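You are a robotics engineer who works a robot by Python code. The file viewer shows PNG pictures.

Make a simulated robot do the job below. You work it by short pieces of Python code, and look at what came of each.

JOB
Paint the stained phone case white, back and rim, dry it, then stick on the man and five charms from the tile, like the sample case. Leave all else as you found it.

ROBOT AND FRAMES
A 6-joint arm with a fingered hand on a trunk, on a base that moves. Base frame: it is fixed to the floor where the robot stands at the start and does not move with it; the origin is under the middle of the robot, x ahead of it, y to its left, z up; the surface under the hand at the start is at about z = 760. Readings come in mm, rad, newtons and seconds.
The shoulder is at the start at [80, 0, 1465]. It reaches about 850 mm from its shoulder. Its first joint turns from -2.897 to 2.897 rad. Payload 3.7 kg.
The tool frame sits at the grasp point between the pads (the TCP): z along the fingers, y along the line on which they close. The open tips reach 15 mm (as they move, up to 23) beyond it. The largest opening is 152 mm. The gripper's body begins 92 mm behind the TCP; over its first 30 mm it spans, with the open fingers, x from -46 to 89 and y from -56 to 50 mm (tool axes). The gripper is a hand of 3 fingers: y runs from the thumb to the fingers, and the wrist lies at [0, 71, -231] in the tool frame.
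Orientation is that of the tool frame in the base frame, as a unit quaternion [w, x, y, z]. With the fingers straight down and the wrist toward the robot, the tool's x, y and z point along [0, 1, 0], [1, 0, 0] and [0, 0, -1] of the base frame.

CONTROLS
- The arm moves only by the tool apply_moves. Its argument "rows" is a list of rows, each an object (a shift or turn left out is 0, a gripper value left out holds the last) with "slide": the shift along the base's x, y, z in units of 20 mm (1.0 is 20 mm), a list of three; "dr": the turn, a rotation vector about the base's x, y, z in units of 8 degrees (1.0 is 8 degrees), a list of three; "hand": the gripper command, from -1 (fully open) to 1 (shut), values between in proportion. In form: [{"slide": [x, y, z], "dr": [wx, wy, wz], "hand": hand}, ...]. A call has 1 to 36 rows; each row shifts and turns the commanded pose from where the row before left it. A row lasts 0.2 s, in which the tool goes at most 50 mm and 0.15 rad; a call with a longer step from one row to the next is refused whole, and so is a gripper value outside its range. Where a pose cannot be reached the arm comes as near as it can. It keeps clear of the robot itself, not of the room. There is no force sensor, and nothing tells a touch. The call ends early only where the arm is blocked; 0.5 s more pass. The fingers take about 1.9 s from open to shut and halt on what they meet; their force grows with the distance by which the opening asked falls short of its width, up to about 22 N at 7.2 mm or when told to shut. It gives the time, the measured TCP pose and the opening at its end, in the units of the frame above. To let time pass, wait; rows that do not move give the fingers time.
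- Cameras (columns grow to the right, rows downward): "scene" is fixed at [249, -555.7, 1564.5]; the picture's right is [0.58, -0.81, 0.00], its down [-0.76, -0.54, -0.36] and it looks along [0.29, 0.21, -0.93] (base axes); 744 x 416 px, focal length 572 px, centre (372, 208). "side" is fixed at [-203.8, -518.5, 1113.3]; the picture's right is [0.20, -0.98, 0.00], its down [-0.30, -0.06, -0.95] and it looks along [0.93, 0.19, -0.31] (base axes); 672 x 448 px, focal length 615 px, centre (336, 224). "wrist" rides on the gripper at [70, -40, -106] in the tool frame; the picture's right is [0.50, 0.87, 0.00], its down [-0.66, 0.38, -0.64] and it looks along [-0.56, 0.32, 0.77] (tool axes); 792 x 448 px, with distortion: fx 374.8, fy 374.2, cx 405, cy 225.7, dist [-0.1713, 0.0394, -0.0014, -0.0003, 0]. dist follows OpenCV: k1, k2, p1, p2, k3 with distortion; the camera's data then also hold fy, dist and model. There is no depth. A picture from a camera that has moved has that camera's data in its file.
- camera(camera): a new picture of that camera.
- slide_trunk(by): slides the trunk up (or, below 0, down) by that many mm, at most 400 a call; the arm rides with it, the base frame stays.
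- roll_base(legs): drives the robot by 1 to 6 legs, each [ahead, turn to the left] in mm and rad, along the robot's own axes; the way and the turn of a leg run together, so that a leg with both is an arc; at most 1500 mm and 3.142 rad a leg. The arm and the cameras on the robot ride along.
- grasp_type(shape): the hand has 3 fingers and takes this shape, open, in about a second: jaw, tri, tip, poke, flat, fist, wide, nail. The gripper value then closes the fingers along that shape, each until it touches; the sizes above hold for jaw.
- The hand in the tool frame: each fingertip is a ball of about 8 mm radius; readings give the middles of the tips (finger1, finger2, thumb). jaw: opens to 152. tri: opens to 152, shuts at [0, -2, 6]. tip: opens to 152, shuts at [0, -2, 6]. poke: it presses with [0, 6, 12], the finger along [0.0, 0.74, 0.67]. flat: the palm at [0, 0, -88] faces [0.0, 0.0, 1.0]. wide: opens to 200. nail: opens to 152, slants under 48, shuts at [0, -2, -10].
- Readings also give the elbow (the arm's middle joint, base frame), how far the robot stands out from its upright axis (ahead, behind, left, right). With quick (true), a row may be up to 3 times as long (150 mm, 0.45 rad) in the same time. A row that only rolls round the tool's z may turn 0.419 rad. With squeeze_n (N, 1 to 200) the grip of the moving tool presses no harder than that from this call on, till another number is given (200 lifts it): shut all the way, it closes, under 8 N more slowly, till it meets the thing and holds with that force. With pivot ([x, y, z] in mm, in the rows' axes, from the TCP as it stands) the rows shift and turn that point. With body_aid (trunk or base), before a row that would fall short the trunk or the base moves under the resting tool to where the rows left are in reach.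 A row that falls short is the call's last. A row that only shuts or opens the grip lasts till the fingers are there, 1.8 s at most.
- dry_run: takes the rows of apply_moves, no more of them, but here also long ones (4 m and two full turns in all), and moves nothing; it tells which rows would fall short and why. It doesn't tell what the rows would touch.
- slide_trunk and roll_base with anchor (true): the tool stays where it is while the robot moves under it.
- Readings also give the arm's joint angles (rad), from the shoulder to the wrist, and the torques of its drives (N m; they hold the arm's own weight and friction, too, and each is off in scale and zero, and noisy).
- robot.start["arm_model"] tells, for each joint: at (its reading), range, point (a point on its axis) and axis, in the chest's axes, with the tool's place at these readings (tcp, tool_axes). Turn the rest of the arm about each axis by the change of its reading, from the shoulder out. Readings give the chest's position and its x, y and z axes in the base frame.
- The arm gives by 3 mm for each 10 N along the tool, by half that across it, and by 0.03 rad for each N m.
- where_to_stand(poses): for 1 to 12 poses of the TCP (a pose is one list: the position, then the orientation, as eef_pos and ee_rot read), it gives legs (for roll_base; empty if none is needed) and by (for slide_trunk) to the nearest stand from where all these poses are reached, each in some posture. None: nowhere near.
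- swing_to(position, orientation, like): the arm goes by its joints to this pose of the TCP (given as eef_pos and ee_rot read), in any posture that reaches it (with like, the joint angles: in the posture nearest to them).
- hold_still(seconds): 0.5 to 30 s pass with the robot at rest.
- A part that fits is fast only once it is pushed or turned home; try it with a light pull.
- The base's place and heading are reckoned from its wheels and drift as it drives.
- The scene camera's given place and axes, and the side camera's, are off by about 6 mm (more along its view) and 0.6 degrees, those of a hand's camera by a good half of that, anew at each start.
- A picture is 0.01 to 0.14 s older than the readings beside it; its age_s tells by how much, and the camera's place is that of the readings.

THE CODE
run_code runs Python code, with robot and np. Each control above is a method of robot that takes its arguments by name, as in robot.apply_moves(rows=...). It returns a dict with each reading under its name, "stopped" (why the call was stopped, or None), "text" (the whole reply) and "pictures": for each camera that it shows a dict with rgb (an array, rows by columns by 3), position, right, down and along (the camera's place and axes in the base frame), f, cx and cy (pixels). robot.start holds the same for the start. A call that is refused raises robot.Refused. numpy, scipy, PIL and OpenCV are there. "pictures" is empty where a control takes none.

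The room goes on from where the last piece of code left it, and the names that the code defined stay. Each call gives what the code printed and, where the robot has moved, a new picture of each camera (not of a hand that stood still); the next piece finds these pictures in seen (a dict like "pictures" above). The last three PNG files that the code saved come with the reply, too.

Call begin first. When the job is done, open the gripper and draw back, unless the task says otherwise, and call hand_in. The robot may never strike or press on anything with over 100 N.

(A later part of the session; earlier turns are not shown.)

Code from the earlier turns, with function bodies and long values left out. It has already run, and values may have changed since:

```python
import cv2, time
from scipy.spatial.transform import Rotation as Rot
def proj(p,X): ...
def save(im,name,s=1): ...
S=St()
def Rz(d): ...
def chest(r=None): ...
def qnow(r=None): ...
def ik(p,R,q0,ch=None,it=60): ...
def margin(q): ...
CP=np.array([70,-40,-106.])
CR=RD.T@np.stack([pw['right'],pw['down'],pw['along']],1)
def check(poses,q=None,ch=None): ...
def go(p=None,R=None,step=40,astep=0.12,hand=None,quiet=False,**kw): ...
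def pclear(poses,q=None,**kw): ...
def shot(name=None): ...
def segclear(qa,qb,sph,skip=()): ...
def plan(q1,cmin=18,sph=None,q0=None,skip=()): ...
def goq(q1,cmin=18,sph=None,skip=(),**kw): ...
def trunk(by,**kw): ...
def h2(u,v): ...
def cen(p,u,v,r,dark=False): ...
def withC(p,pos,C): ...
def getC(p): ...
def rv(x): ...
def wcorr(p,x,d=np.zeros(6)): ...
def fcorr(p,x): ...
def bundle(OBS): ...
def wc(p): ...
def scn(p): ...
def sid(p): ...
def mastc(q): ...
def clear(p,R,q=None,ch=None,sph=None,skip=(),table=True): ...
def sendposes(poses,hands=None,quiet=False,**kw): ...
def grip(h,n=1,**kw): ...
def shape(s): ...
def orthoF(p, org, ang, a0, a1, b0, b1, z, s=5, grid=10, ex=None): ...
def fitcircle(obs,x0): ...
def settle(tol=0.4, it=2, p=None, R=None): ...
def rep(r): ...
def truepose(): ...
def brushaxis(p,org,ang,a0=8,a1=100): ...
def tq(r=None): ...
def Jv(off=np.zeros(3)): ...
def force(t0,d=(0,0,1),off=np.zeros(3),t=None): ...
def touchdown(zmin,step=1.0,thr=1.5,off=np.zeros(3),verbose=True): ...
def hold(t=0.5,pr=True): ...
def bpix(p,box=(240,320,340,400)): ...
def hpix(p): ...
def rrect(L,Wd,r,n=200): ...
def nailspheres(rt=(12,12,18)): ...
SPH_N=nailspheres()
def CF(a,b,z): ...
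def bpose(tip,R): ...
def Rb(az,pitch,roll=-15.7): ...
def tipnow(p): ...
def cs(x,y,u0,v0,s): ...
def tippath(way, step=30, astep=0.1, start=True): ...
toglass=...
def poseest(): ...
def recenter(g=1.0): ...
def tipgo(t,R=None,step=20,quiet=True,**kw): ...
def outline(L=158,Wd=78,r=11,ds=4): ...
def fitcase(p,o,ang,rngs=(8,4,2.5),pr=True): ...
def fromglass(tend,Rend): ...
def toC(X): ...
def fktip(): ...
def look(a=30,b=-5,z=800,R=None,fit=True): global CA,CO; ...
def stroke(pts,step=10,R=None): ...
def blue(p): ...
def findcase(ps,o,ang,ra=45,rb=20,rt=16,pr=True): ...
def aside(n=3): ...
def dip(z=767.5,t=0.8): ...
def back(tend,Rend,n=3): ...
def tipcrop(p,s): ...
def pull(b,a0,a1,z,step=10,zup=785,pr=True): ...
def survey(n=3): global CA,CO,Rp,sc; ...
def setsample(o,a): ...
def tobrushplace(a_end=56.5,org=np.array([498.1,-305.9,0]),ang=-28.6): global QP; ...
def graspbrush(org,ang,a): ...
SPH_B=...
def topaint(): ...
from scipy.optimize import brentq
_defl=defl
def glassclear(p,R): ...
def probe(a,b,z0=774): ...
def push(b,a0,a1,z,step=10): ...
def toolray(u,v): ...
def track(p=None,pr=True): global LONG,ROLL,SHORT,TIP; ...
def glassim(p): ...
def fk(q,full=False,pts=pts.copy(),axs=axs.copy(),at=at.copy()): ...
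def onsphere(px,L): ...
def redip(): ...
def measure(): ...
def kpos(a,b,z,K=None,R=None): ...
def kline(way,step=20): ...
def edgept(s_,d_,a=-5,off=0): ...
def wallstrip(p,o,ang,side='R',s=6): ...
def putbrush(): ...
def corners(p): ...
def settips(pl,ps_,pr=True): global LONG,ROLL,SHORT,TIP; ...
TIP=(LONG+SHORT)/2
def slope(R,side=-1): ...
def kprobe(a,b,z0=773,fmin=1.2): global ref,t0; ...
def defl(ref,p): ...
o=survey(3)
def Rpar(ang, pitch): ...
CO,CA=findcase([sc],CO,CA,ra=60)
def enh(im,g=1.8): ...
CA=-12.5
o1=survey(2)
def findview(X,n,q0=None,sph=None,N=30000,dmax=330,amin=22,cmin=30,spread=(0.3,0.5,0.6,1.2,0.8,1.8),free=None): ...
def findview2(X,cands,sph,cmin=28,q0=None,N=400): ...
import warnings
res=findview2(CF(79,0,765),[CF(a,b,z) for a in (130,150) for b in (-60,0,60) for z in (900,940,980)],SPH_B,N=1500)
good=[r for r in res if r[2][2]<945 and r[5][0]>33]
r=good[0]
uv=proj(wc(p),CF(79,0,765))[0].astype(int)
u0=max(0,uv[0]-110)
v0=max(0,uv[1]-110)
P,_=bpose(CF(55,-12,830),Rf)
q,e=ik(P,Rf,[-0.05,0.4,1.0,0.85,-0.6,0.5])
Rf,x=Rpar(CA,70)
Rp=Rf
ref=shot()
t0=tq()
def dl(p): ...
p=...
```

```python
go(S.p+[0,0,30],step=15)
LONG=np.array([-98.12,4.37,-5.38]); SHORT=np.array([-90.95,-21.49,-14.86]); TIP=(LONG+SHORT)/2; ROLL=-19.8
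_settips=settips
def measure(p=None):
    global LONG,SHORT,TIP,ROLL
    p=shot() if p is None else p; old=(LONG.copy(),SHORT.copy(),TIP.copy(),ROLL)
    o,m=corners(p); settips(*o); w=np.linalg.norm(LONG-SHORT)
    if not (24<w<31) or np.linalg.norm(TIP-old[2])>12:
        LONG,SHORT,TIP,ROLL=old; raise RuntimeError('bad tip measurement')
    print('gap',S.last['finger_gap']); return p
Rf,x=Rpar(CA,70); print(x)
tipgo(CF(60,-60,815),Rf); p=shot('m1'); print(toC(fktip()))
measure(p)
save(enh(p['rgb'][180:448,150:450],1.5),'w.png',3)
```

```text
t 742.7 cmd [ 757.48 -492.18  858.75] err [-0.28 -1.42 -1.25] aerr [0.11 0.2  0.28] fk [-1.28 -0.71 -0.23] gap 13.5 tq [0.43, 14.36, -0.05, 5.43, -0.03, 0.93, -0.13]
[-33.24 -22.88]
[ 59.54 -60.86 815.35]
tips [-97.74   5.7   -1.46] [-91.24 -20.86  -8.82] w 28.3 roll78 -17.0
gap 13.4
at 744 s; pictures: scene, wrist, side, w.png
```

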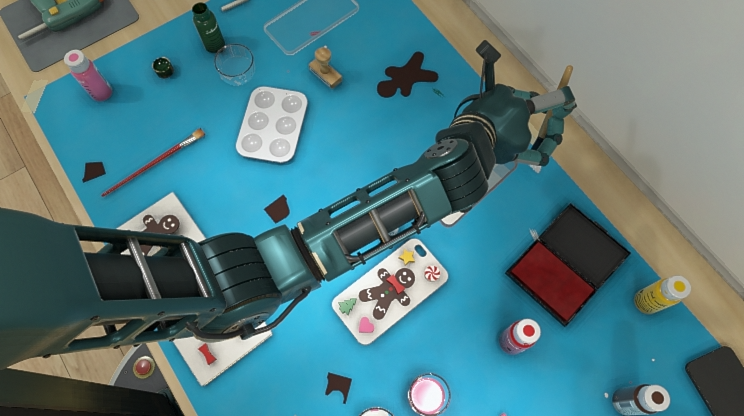

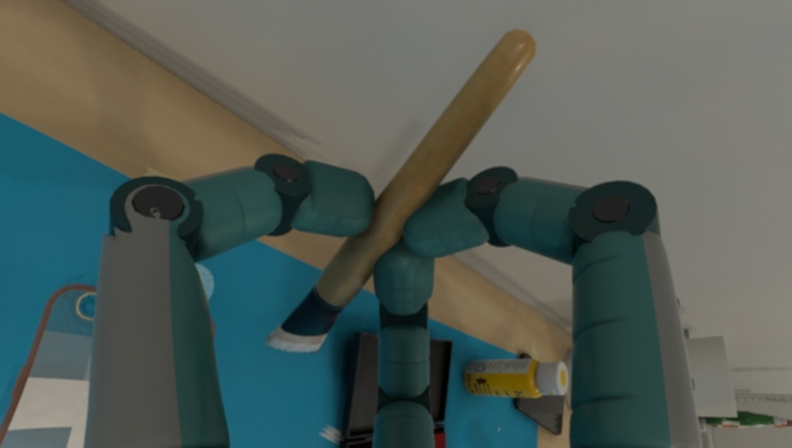

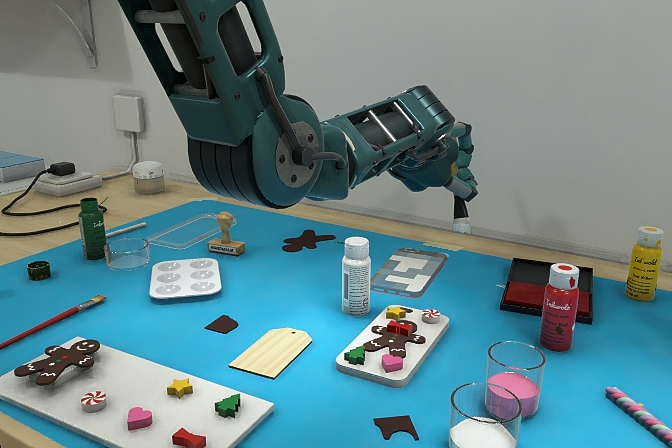

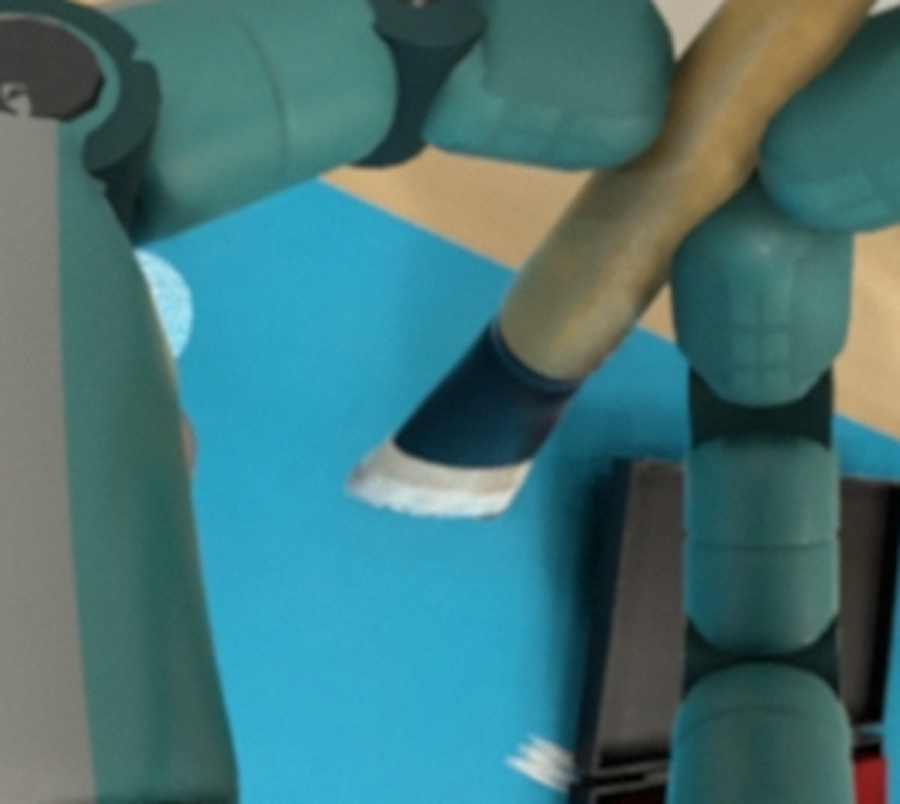

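```python
Rf,x=Rpar(CA,70); Rp=Rf; print(x)
tipgo(CF(68,-14,790),Rp); tipgo(CF(68,-14,777),Rp); print(toC(fktip()))
ref=shot('e0'); t0=tq()
for z in np.arange(774,764,-0.6):
    tipgo(CF(68,-14,z)); p=shot(); d=defl(ref,p); f=force(t0,off=TIP); print(round(z,1),toC(fktip()),toC(tipnow(p))[2].round(1),d,round(f,2),S.last['fingertips'][0])
    if np.linalg.norm(d)>1.2: break
zl=z
save(enh(np.hstack([ref['rgb'][300:448,200:400],p['rgb'][300:448,200:400]]),1.6),'w.png',4)
```

```text
[-28.52 -19.37]
[ 67.11 -15.25 777.22]
774.0 [ 67.3  -15.71 774.1 ] 773.8 [0. 0.] -0.4 [8.3, 5.4, -12.9]
773.4 [ 67.43 -15.6  772.98] 772.2 [0. 0.] -0.69 [8.3, 5.4, -12.9]
772.8 [ 66.02 -14.46 771.78] 771.9 [0. 0.] -0.51 [8.3, 5.4, -12.9]
772.2 [ 66.64 -14.3  771.44] 772.2 [0. 0.] -0.59 [8.3, 5.4, -12.9]
771.6 [ 66.75 -14.43 771.59] 772.3 [0. 0.] -0.52 [8.3, 5.4, -12.9]
771.0 [ 66.32 -14.34 770.72] 772.2 [0. 0.] -0.22 [8.3, 5.4, -12.9]
770.4 [ 67.31 -14.62 770.86] 769.7 [0. 0.] -0.46 [8.3, 5.4, -12.9]
769.8 [ 67.35 -14.61 770.79] 769.7 [0. 0.] -0.15 [8.3, 5.4, -12.9]
769.2 [ 66.83 -14.34 769.48] 769.3 [0.5  1.25] 0.82 [8.3, 5.4, -12.9]
at 750 s; pictures: scene, wrist, side, w.png
```

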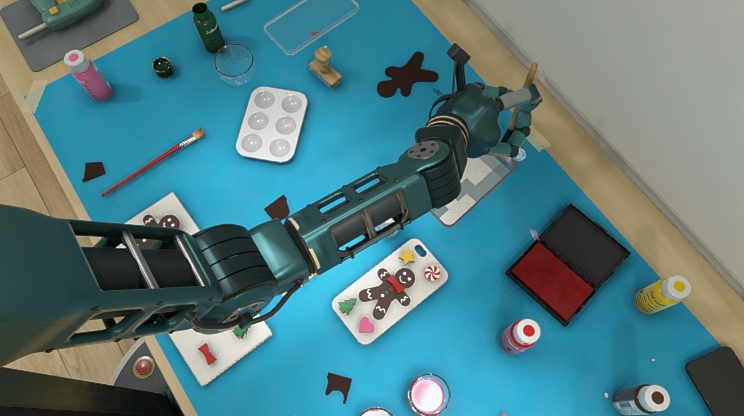

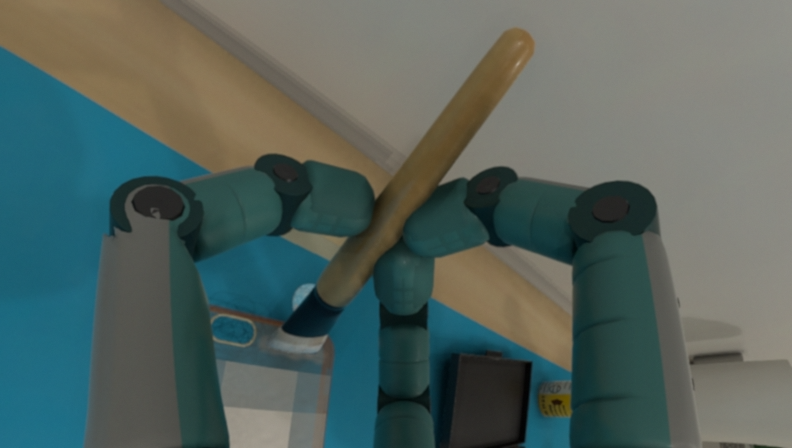

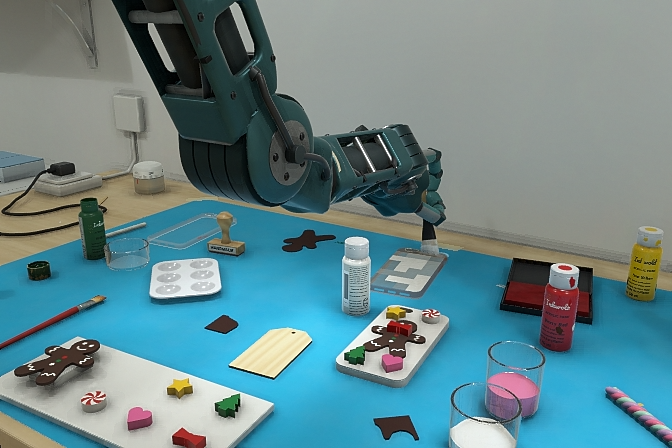

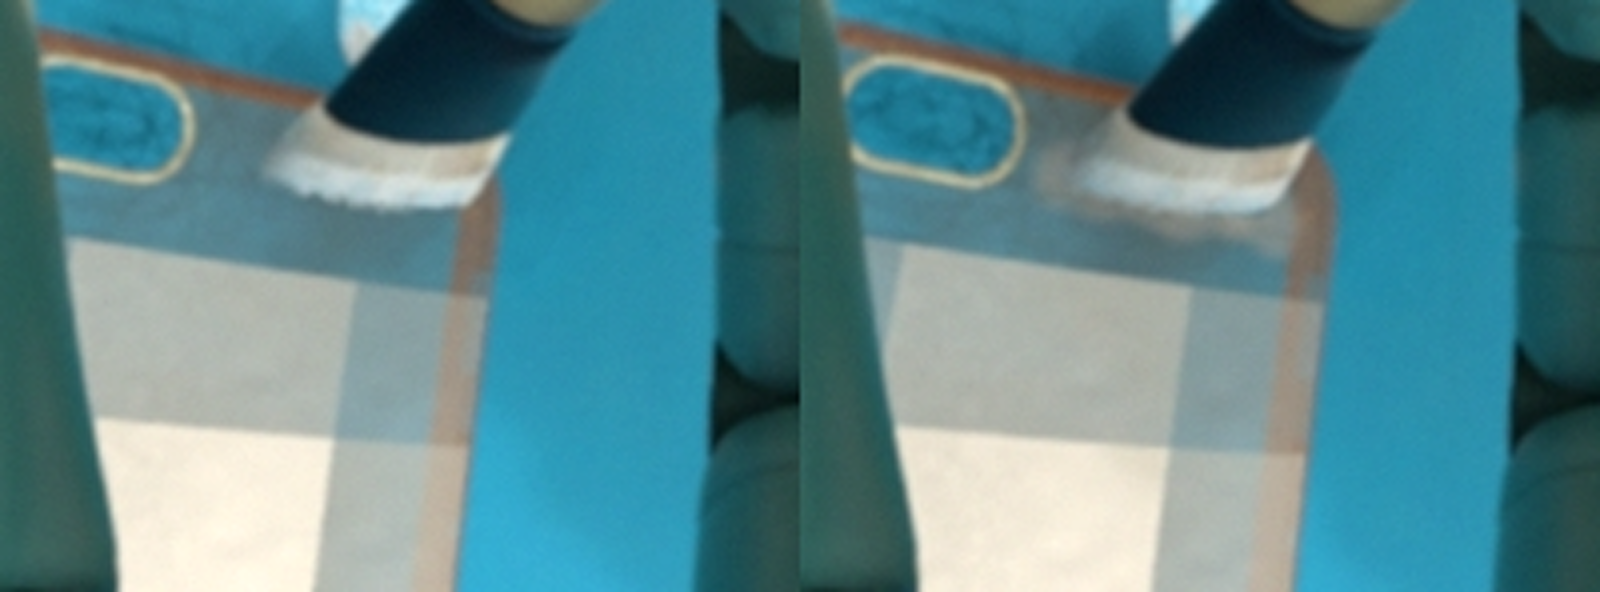

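```python
ims=[];
for rep_ in range(3):
    stroke([(68,-4,zl),(68,-20,zl),(68,-4,zl),(68,-14,zl)],step=8); p=shot(); print(toC(fktip()),defl(ref,p),round(force(t0,off=TIP),2))
    ims.append(p['rgb'][300:420,210:350])
save(enh(np.hstack(ims),1.6),'w.png',3.5)
```

```text
[ 66.52 -15.43 769.04] [0.5 7. ] 1.05
[ 66.54 -15.45 767.84] [-0.5   8.25] 1.9
[ 66.2  -14.03 768.07] [0.25 8.75] 0.33
at 756 s; pictures: scene, wrist, side, w.png
```

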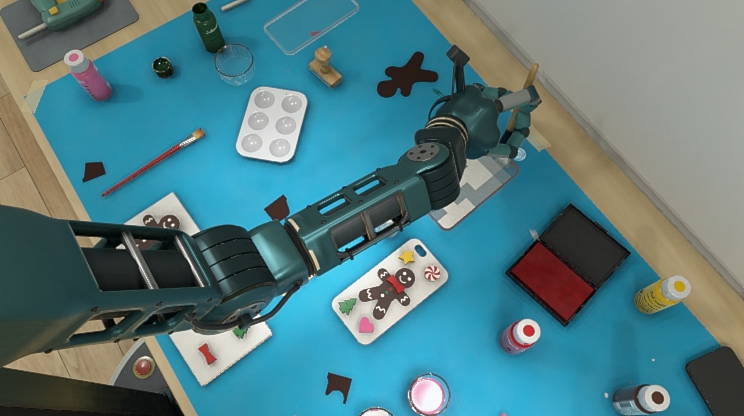

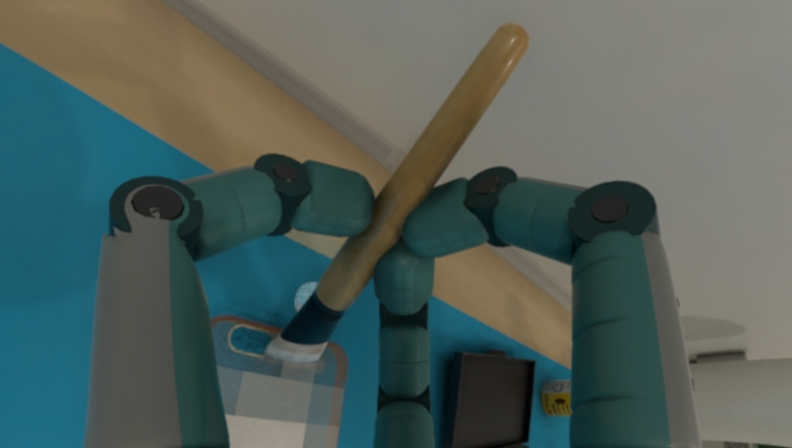

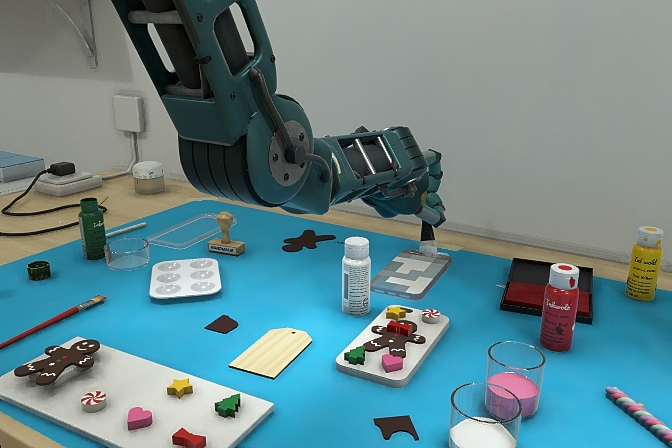

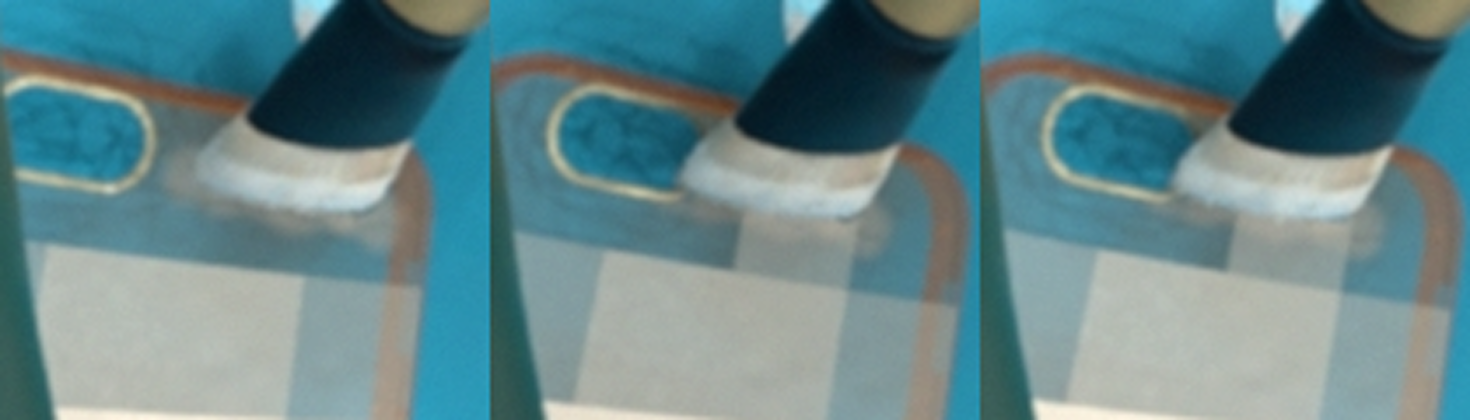

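```python
tipgo(CF(66,-14,795)); o2=survey(2); p=measure(); save(np.hstack([o1,o2]),'o.png')
for pitch in (30,35,40,45):
    R,x=Rpar(CA,pitch); 
    for a in (-70,-20,30,66):
        P,_=bpose(CF(a,20,767),R); q,e=ik(P,R,[-0.05,0.4,1.0,0.5,-1.2,0.9]); print(pitch,x,a,round(e,3),q,clear(P,R,q,sph=SPH_B))
```

```text
case [ 607.29 -472.08    0.  ] -15.0 moved [-4.89 -5.74  0.  ] -2.5
tips [-97.75   6.22  -2.59] [-91.32 -20.28 -10.06] w 28.3 roll78 -17.0
gap 13.3
30 [-46.88 -41.99] -70 0.0 [-0.05  0.41  1.3   0.43 -1.44  1.22] (1.6, 'table', 36)
30 [-46.88 -41.99] -20 0.0 [-0.06  0.59  0.97  0.44 -1.32  1.16] (1.6, 'table', 36)
30 [-46.88 -41.99] 30 0.009 [-0.06  0.97  0.19  0.52 -0.95  0.96] (1.6, 'table', 36)
30 [-46.88 -41.99] 66 0.143 [-0.06  0.99  0.2   0.49 -0.96  1.  ] (1.6, 'table', 36)
35 [-42.4  -36.69] -70 0.0 [-0.05  0.32  1.42  0.44 -1.39  1.19] (2.7, 'table', 36)
35 [-42.4  -36.69] -20 0.0 [-0.05  0.49  1.15  0.44 -1.29  1.15] (2.7, 'table', 36)
35 [-42.4  -36.69] 30 0.0 [-0.06  0.71  0.73  0.48 -1.12  1.06] (2.7, 'table', 36)
35 [-42.4  -36.69] 66 0.061 [-0.06  0.87  0.43  0.49 -0.99  1.01] (2.7, 'table', 36)
40 [-39.24 -32.71] -70 0.0 [-0.05  0.25  1.52  0.45 -1.32  1.16] (3.7, 'table', 36)
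40 [-39.24 -32.71] -20 0.0 [-0.05  0.41  1.28  0.46 -1.24  1.12] (3.7, 'table', 36)
40 [-39.24 -32.71] 30 0.0 [-0.06  0.6   0.95  0.48 -1.12  1.06] (3.7, 'table', 36)
40 [-39.24 -32.71] 66 0.0 [-0.06  0.81  0.53  0.54 -0.94  0.95] (3.7, 'table', 36)
45 [-36.91 -29.55] -70 0.0 [-0.04  0.18  1.6   0.46 -1.25  1.11] (4.6, 'table', 36)
45 [-36.91 -29.55] -20 0.0 [-0.05  0.33  1.37  0.47 -1.18  1.09] (4.6, 'table', 36)
45 [-36.91 -29.55] 30 0.0 [-0.05  0.5   1.09  0.5  -1.08  1.03] (4.6, 'table', 36)
45 [-36.91 -29.55] 66 0.0 [-0.06  0.66  0.8   0.53 -0.96  0.96] (4.6, 'table', 36)
at 759 s; pictures: scene, wrist, side, o.png
```

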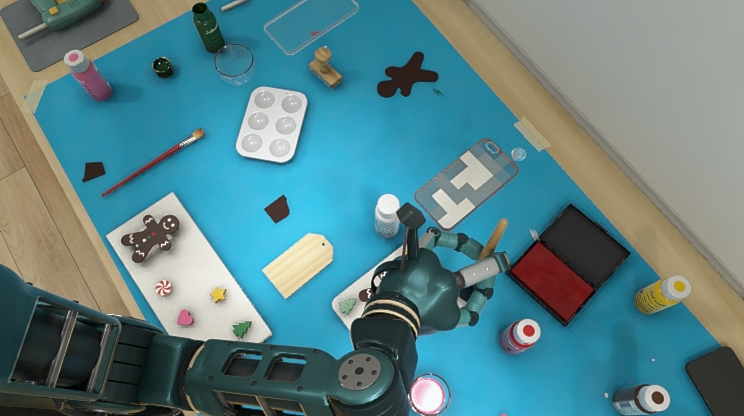

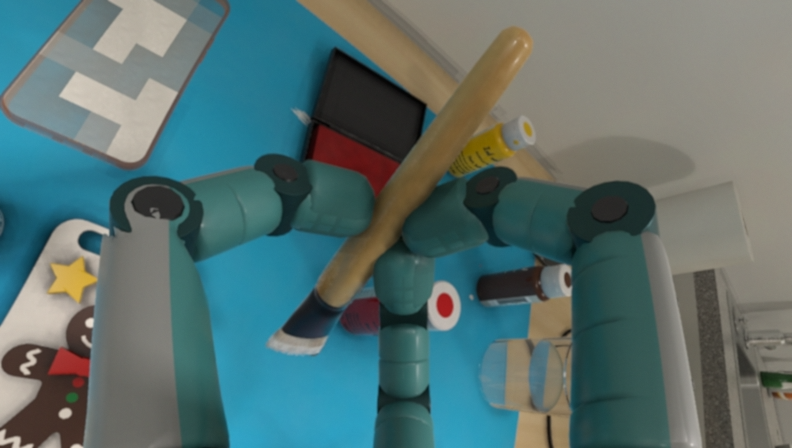

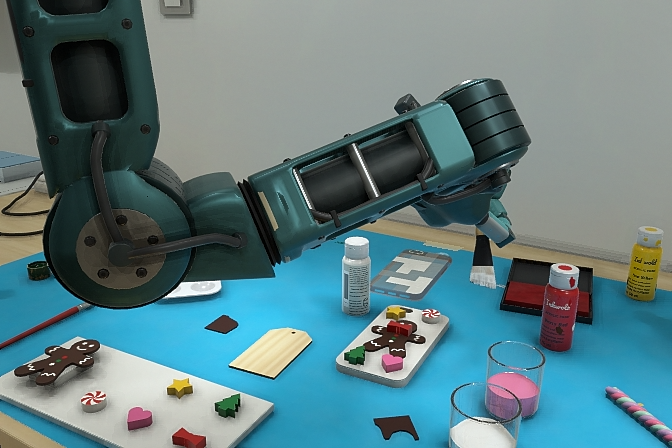

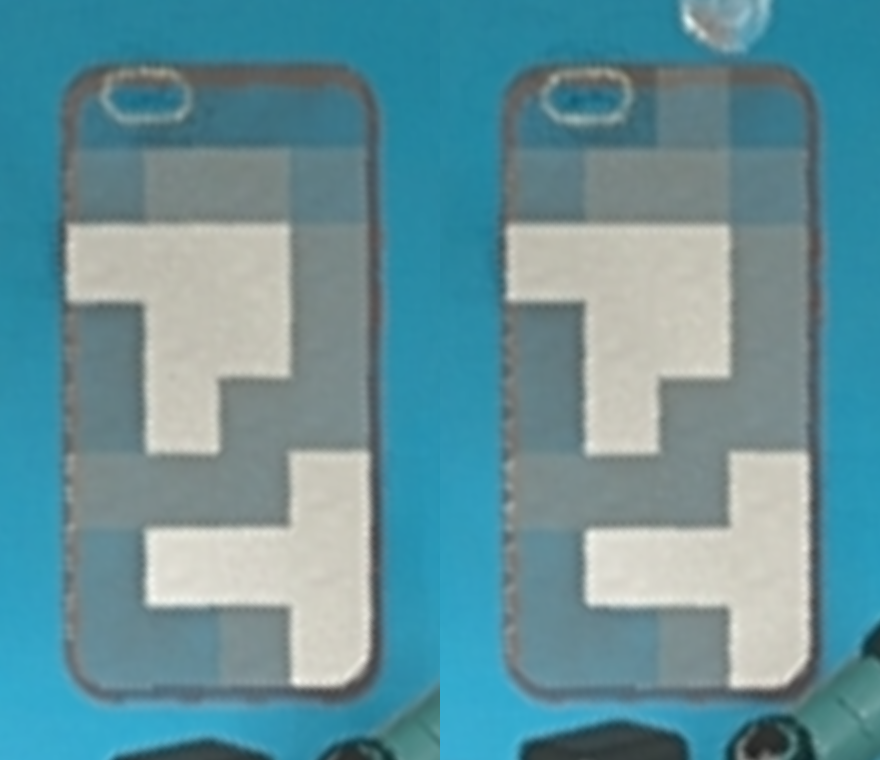

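```python
def ferr(p):
    im=cv2.resize(p['rgb'][280:360,265:360],None,fx=4,fy=4,interpolation=cv2.INTER_CUBIC).astype(np.float32)
    g=cv2.GaussianBlur(im[...,1]*0.7+im[...,0]*0.3,(0,0),2); refl=p['rgb'][330:420,392:418,1].mean()
    m=(g<0.52*refl).astype(np.uint8); m=cv2.morphologyEx(m,cv2.MORPH_OPEN,np.ones((9,9),np.uint8))
    n,lab,st,cen=cv2.connectedComponentsWithStats(m); k=1+st[1:,4].argmax()
    return cen[k]/4+[265,280],st[k,4]/16
def Rlev(az,pitch):
    r=brentq(lambda r:(Rb(az,pitch,r)@(LONG-SHORT))[2],-75,40); return Rb(az,pitch,r)
Rp=Rlev(CA-15,40); print('edge',Rz(CA).T@Rp@(LONG-SHORT))
back(CF(-55,22,785),Rp,n=2); tipgo(CF(-55,22,778)); ref=shot('g0'); f0=ferr(ref)[0]; print(toC(fktip()),ferr(ref))
for z in np.arange(775,762,-1.0):
    tipgo(CF(-55,22,z)); p=shot(); d=ferr(p)[0]-f0; print(z,toC(fktip()),d,round(ferr(p)[1]))
    if np.linalg.norm(d)>2.0: break
zl=z
```

```text
edge [  4.56 -27.9    0.  ]
[-56.58  20.61 778.32] (array([308.51, 311.43]), np.float64(657.875))
775.0 [-56.4   20.82 775.07] [0.13 0.8 ] 687
774.0 [-55.3   20.66 773.63] [-0.19  1.03] 710
773.0 [-55.5   20.62 772.58] [-0.1   1.02] 705
772.0 [-54.82  20.42 771.86] [-0.12  1.78] 725
771.0 [-55.39  20.36 770.2 ] [-0.05  2.94] 691
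at 766 s; pictures: scene, wrist, side
```

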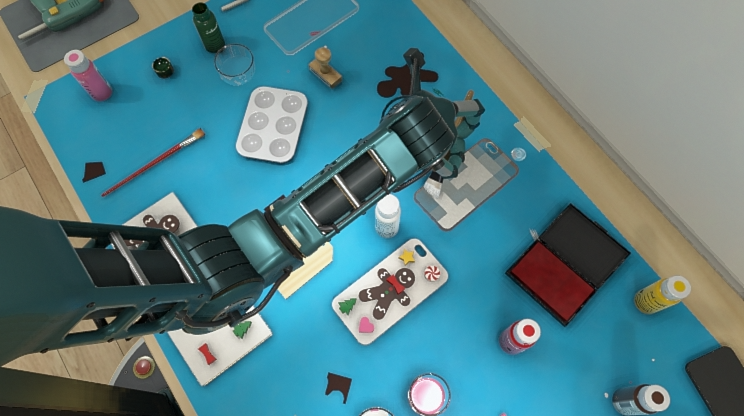

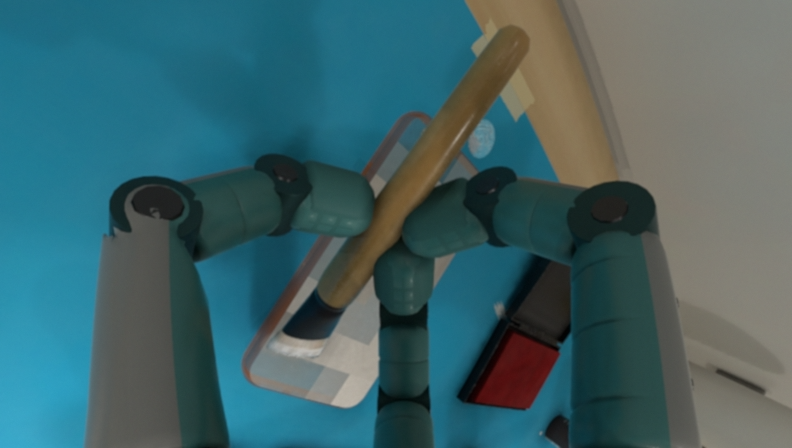

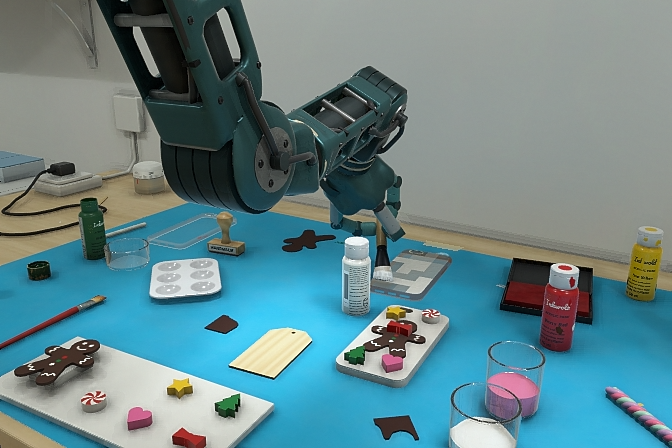

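```python
ims=[]; zl=770
for k in range(4):
    stroke([([12,-66][k%2],22,zl)],step=12); p=shot(); print(toC(fktip()),ferr(p)[0]-f0,S.last['finger_gap'])
    ims.append(orthoF(wc(p),CO,CA,-95,95,-55,55,770,3,0))
save(enh(np.hstack(ims),1.4),'w.png')
tipgo(CF(-60,22,790)); o3=survey(2); save(np.hstack([o2,o3]),'o.png')
```

```text
[ 10.33  21.14 768.91] [-0.12  3.61] 13.8
[-67.13  21.41 768.97] [-0.43  4.04] 13.7
[ 11.2   21.73 769.24] [-0.51  3.45] 13.8
[-66.9   21.42 769.36] [-0.62  5.57] 13.8
case [ 588.41 -469.5     0.  ] -13.2 moved [-18.91  -2.38   0.  ] 1.8
at 777 s; pictures: scene, wrist, side, w.png, o.png
```

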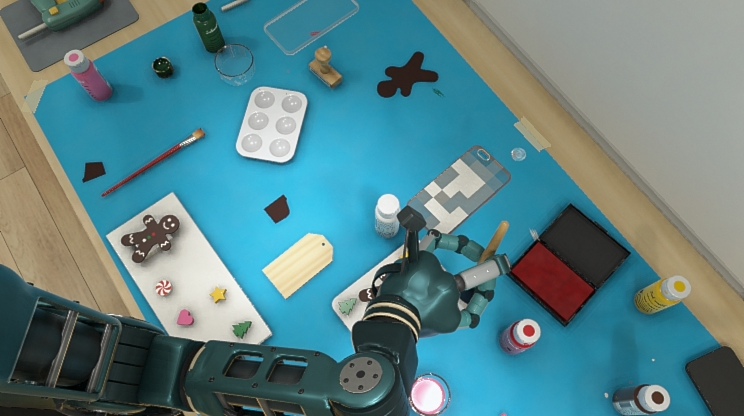

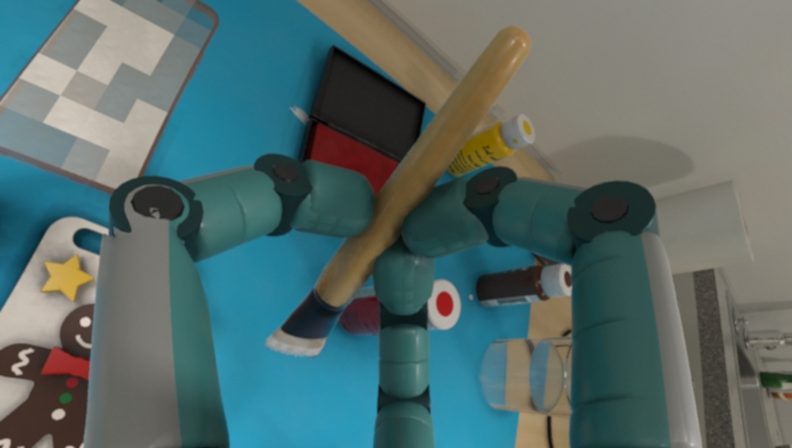

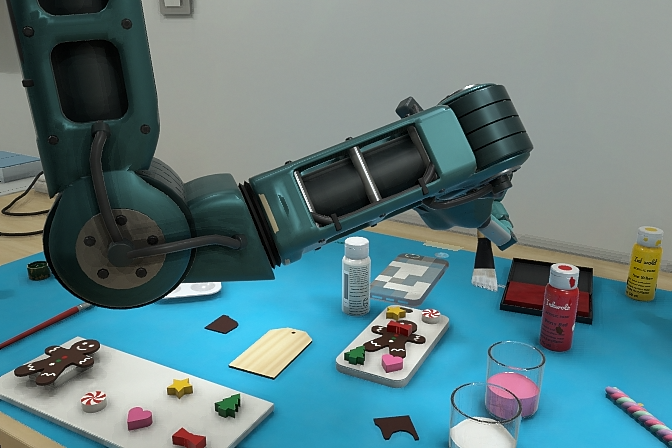

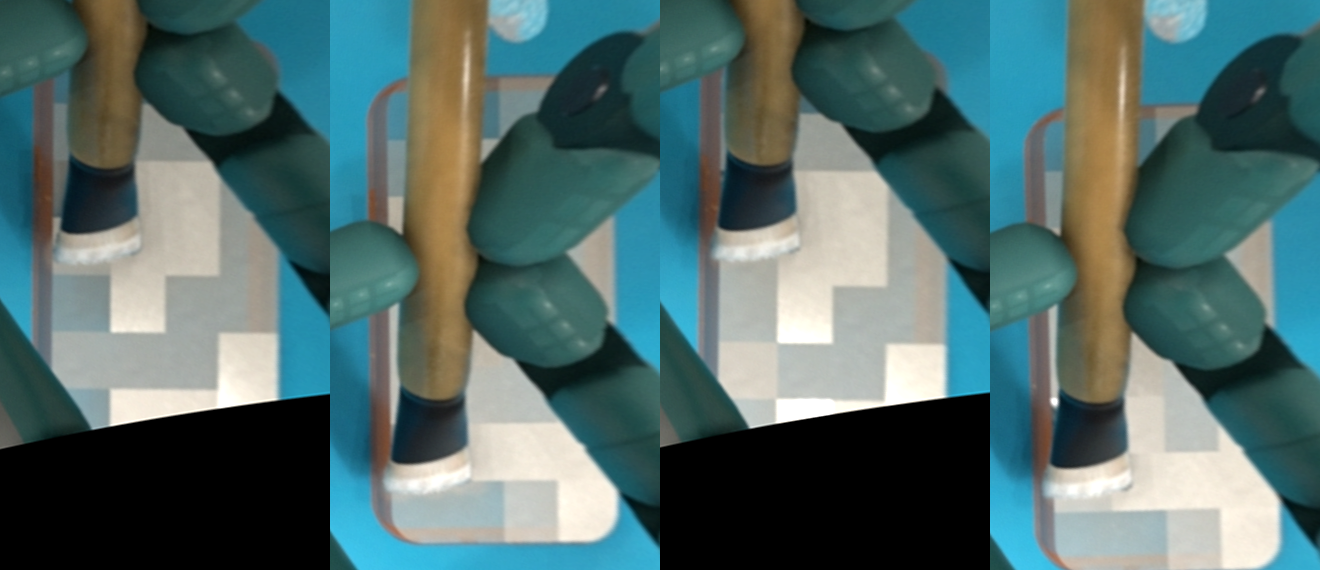

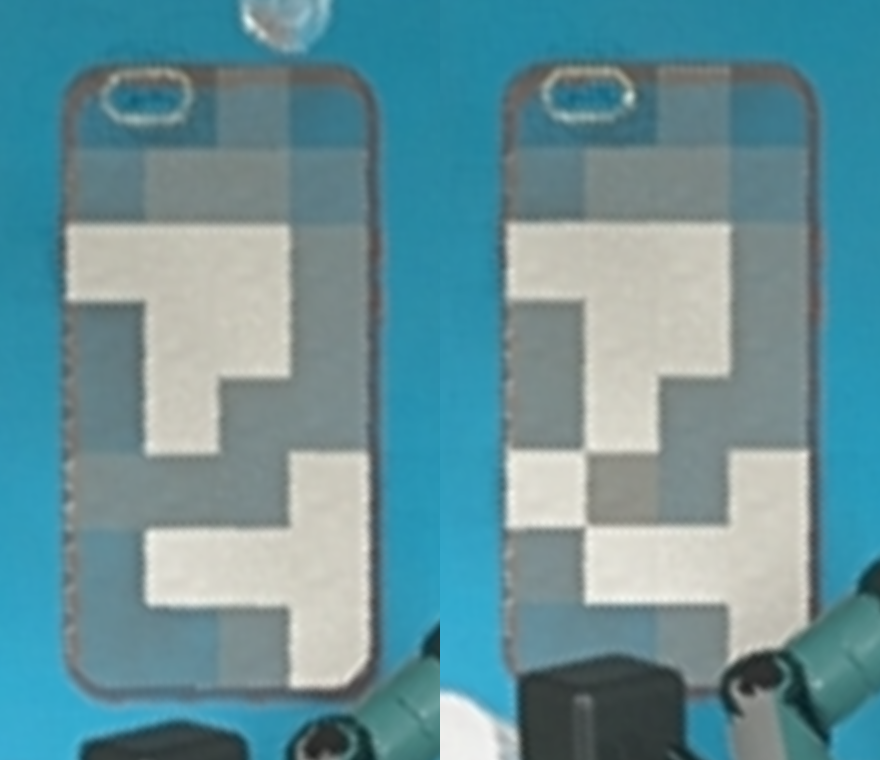

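```python
AS=[66,47,28,9,-9,-28,-47,-66]; BS=[27,9,-9,-27]
def cells(o):
    return np.array([[np.median(o[int((95-a-5)*4):int((95-a+5)*4),int((55-b-4)*4):int((55-b+4)*4),0]) for b in BS] for a in AS]).astype(int)
print(np.hstack([cells(o2),cells(o3)]))
print('far wall',[ (x[68:84,200:330].reshape(-1,3).mean(0)).round(1) for x in (o,o1)])
Rp=Rlev(CA-15,40)
back(CF(-20,-24,785),Rp,n=2); tipgo(CF(-20,-24,777)); ref=shot(); f0=ferr(ref)[0]
tipgo(CF(-20,-24,770),step=4); print(toC(fktip()),ferr(shot())[0]-f0)
stroke([(25,-24,770)],step=3); print(toC(fktip()),ferr(shot())[0]-f0)
stroke([(72,-24,770)],step=3); print(toC(fktip()),ferr(shot())[0]-f0)
tipgo(CF(72,-24,790)); o4=survey(3); print(np.hstack([cells(o3),cells(o4)])); save(np.hstack([o3,o4]),'o.png')
```

```text
[[ 66  69  96  60  65  66  96  61]
 [ 94 122 121  95  96 122 121  96]
 [191 195 197 122 197 195 201 122]
 [ 98 195 203 123 123 200 202 124]
 [100 202 123 123 124 213 123 123]
 [124 124 122 204 220 143 124 207]
 [100 219 212 208 125 224 218 204]
 [102 101 124 208 103 102 125 190]]
far wall [array([87.2, 91.7, 90.5]), array([89.2, 93.1, 92.1])]
[-20.75 -24.74 769.85] [0.31 3.96]
[ 23.84 -25.19 769.12] [-0.2   4.01]
[ 70.9  -25.59 769.17] [-1.78  4.26]
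case [ 612.65 -474.88    0.  ] -11.2 moved [24.83  0.29  0.  ] 1.9
[[ 65  66  96  61  63  67  96  60]
 [ 96 122 121  96  95 121 120  95]
 [197 195 201 122 199 199 196 121]
 [123 200 202 124 123 203 202 123]
 [124 213 123 123 124 210 123 123]
 [220 143 124 207 217 143 122 210]
 [125 224 218 204 125 221 220 216]
 [103 102 125 190 103 101 125 224]]
at 793 s; pictures: scene, wrist, side, o.png
```

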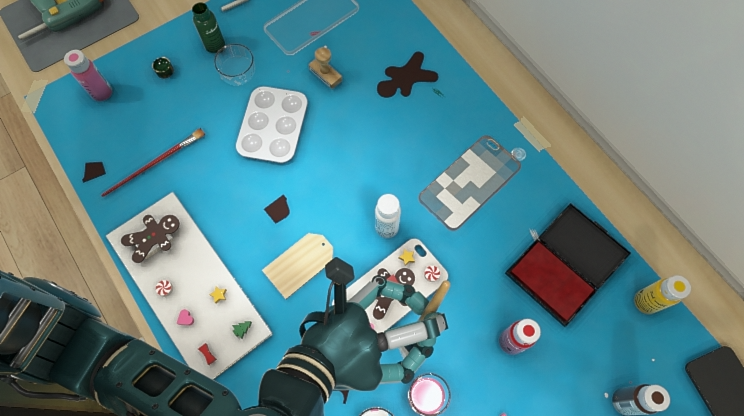

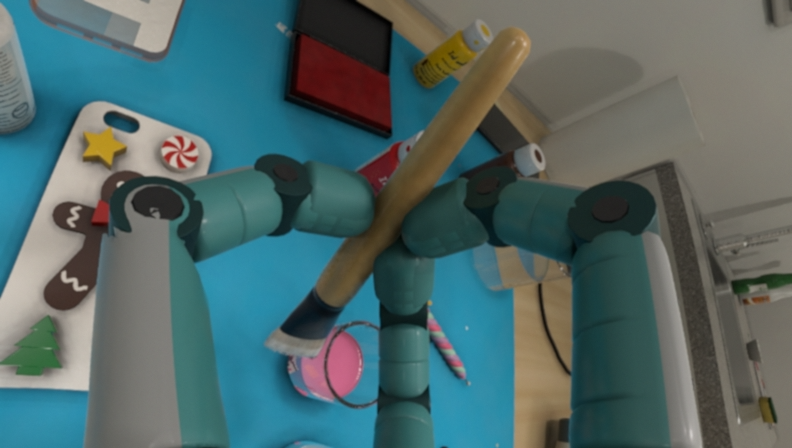

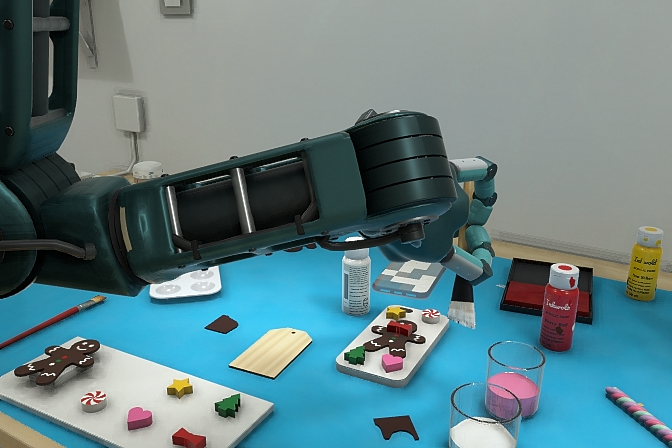

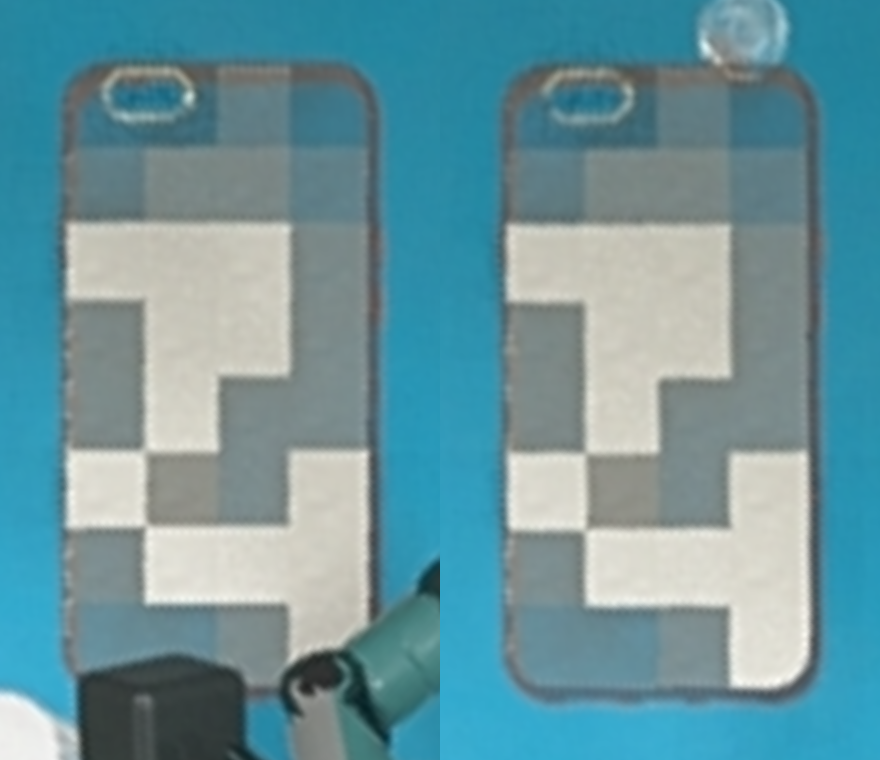

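```python
redip(); tipgo(*toglass[1],step=30); measure()
Rp=Rlev(CA-15,40)
back(CF(50,-24,785),Rp,n=2); tipgo(CF(50,-24,777)); ref=shot(); f0=ferr(ref)[0]
tipgo(CF(50,-24,770),step=4); print(toC(fktip()),ferr(shot())[0]-f0)
ims=[]
for k in range(2):
    stroke([([-22,60][k%2],-24,770)],step=16); p=shot(); print(toC(fktip()),ferr(p)[0]-f0)
tipgo(CF(60,-24,790)); o5=survey(3); print(np.hstack([cells(o4),cells(o5)])); save(np.hstack([o4,o5]),'o.png')
```

```text
recenter [ 0.5  -2.33 -1.23]
tips [-97.84   6.11  -3.93] [-91.26 -20.71  -8.84] w 28.0 roll78 -16.0
gap 13.6
[ 48.39 -24.31 770.75] [0.49 3.79]
[-22.51 -24.53 772.14] [1.1  1.57]
[ 60.24 -25.17 769.97] [0.17 6.3 ]
case [ 606.34 -474.91    0.  ] -11.6 moved [-6.19 -1.26  0.  ] -0.4
[[ 63  67  96  60  67  68  96  61]
 [ 95 121 120  95  95 122 121 122]
 [199 199 196 121 201 200 197 122]
 [123 203 202 123 123 204 204 201]
 [124 210 123 123 124 211 123 123]
 [217 143 122 210 218 143 123 212]
 [125 221 220 216 125 222 222 217]
 [103 101 125 224 103 101 125 224]]
at 816 s; pictures: scene, wrist, side, o.png
```

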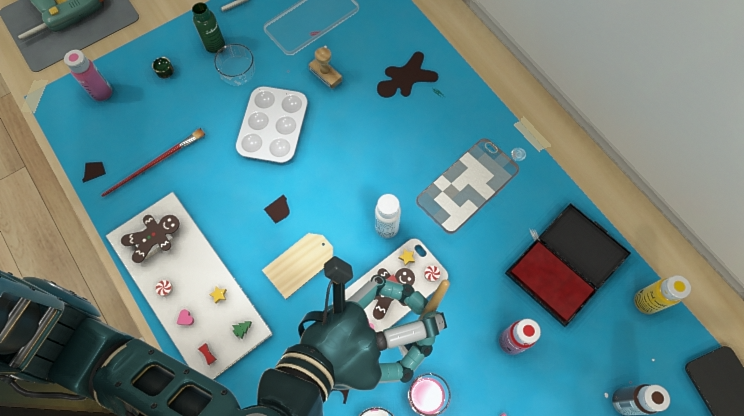

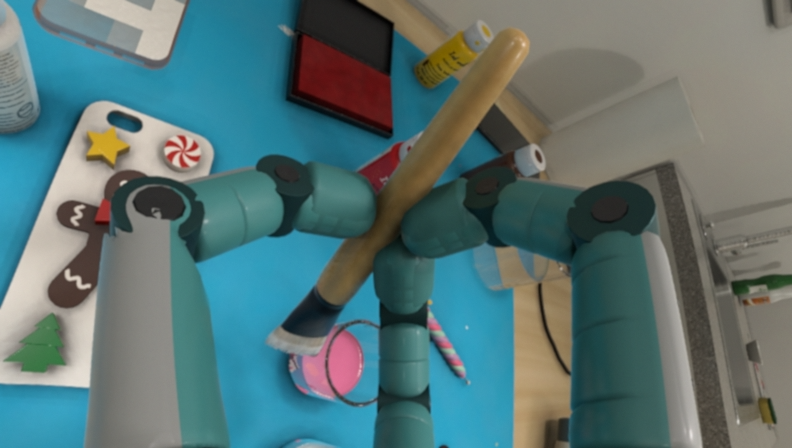

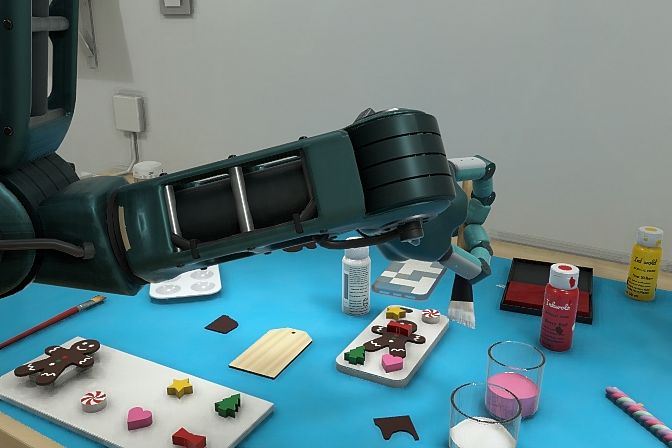

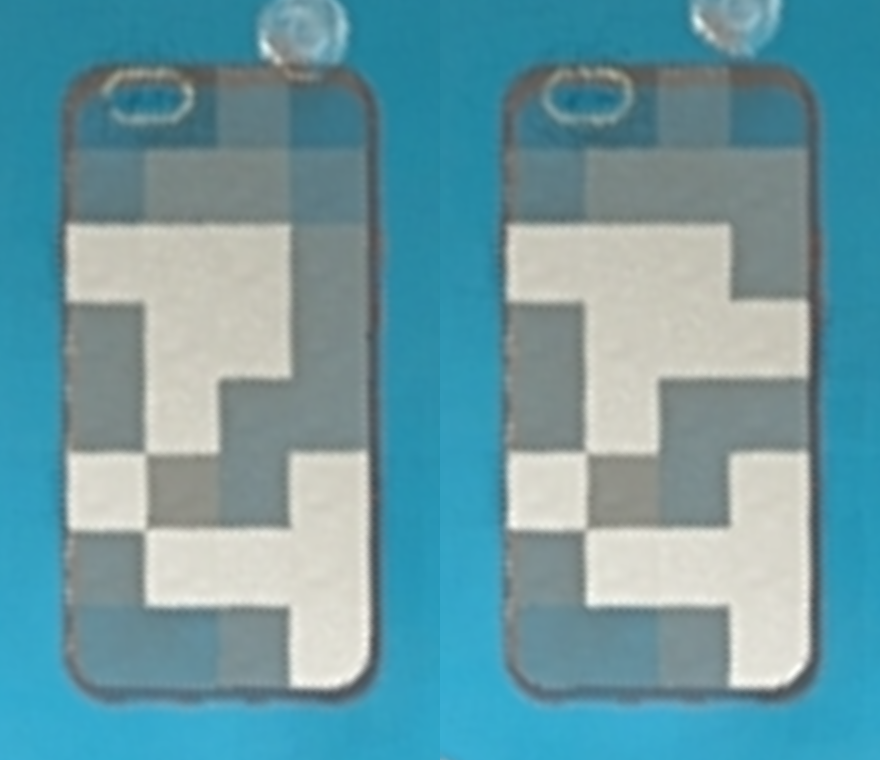

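```python
for pitch in (45,50,55,60):
    R,x=Rpar(CA,pitch)
    for b in (-22,22):
        P,_=bpose(CF(-92,b,766),R); q,e=ik(P,R,[-0.05,0.2,1.6,0.5,-1.2,1.0]); print(pitch,x,b,round(e,3),q,clear(P,R,q,sph=SPH_N,table=False),clear(P,R,q,sph=SPH_B,table=False))
```

```text
45 [-25.95 -24.04] -22 0.0 [ 0.18  0.14  1.63  0.67 -1.41  0.83] (5.0, 'white', 24) (5.0, 'white', 24)
45 [-25.95 -24.04] 22 0.0 [ 0.06  0.11  1.68  0.63 -1.35  0.93] (3.9, 'white', 24) (3.9, 'white', 24)
50 [-24.82 -22.38] -22 0.0 [ 0.2   0.08  1.68  0.72 -1.35  0.75] (0.3, 'white', 24) (0.3, 'white', 24)
50 [-24.82 -22.38] 22 0.0 [ 0.07  0.04  1.72  0.67 -1.27  0.86] (-0.7, 'white', 24) (-0.7, 'white', 24)
55 [-23.95 -20.95] -22 0.0 [ 0.23  0.02  1.71  0.78 -1.28  0.66] (-3.7, 'white', 24) (-3.7, 'white', 24)
55 [-23.95 -20.95] 22 0.0 [ 0.09 -0.02  1.75  0.72 -1.19  0.77] (-4.3, 'white', 24) (-4.3, 'white', 24)
60 [-23.27 -19.69] -22 0.0 [ 0.25 -0.03  1.72  0.85 -1.21  0.55] (-7.5, 'white', 24) (-7.5, 'white', 24)
60 [-23.27 -19.69] 22 0.0 [ 0.1  -0.07  1.77  0.79 -1.1   0.66] (-7.9, 'white', 24) (-7.9, 'white', 24)
at 816 s; pictures: none, as the robot has not moved
```

```python
print(len(SPH_N))
cp,cR=chest()
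for dz in (0,80):
  for da in (0,20,40):
    row=[]
    for db in (0,-25,-50):
        R,x=Rpar(CA,50); m=[]
        for b in (-25,25):
            P,_=bpose(CF(-92+da,b+db,766),R); ch=(cp+[0,0,dz],cR); q,e=ik(P,R,[-0.05,0.2,1.6,0.5,-1.2,1.0],ch); m.append(clear(P,R,q,ch=ch,sph=SPH_N,table=False))
        row.append(min(m))
    print(dz,da,row)
```

```text
30
0 0 [(-0.2, 'white', 24), (-1.8, 'white', 24), (1.0, 'white', 24)]
0 20 [(6.4, 'white', 24), (3.8, 'white', 24), (7.8, 'white', 24)]
0 40 [(17.6, 'white', 24), (15.0, 'white', 24), (18.9, 'white', 24)]
80 0 [(-0.2, 'white', 24), (-1.8, 'white', 24), (1.0, 'white', 24)]
80 20 [(6.4, 'white', 24), (3.8, 'white', 24), (7.8, 'white', 24)]
80 40 [(17.6, 'white', 24), (15.0, 'white', 24), (18.9, 'white', 24)]
at 816 s; pictures: none, as the robot has not moved
```

```python
def zig(b,a0,a1,n,zp=768.5,zq=770.5,sp=20,sq=30):
    way=[]
    ps=[]; last=None
    def seg(t,step):
        nonlocal last
        out=tippath([(last,Rp),(t,Rp)],step=step,start=False); last=t; return out
    tipgo(CF(a0,b,778),Rp,step=30); tipgo(CF(a0,b,zq),step=5); last=CF(a0,b,zq)
    for k in range(n):
        ps+=seg(CF(a0+2,b,zp),30)+seg(CF(a1,b,zp),sp)+seg(CF(a1-2,b,zq),30)+seg(CF(a0,b,zq),sq)
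    ok,i=check(ps); c=pclear(ps,sph=SPH_N); assert ok and c[0]>5,(i,c)
    sendposes(ps,quiet=True); tipgo(CF(a0,b,780))
Rp=Rlev(CA-15,48)
back(CF(30,-26,785),Rp,n=3)
zig(-26,25,73,4); zig(-9,35,73,3)
o6=survey(3); print(np.hstack([cells(o5),cells(o6)]),S.last['finger_gap']); save(np.hstack([o5,o6]),'o.png')
```

```text
case [ 586.51 -469.47    0.  ] -16.3 moved [-20.52   1.34   0.  ] -4.7
[[ 67  68  96  61  68  69 122  96]
 [ 95 122 121 122  97 122 197 197]
 [201 200 197 122 208 207 203 201]
 [123 204 204 201 124 212 211 208]
 [124 211 123 123 124 218 123 124]
 [218 143 123 212 224 144 124 219]
 [125 222 222 217 125 228 228 224]
 [103 101 125 224 102 102 126 224]] 0.6
at 844 s; pictures: scene, wrist, side, o.png
```

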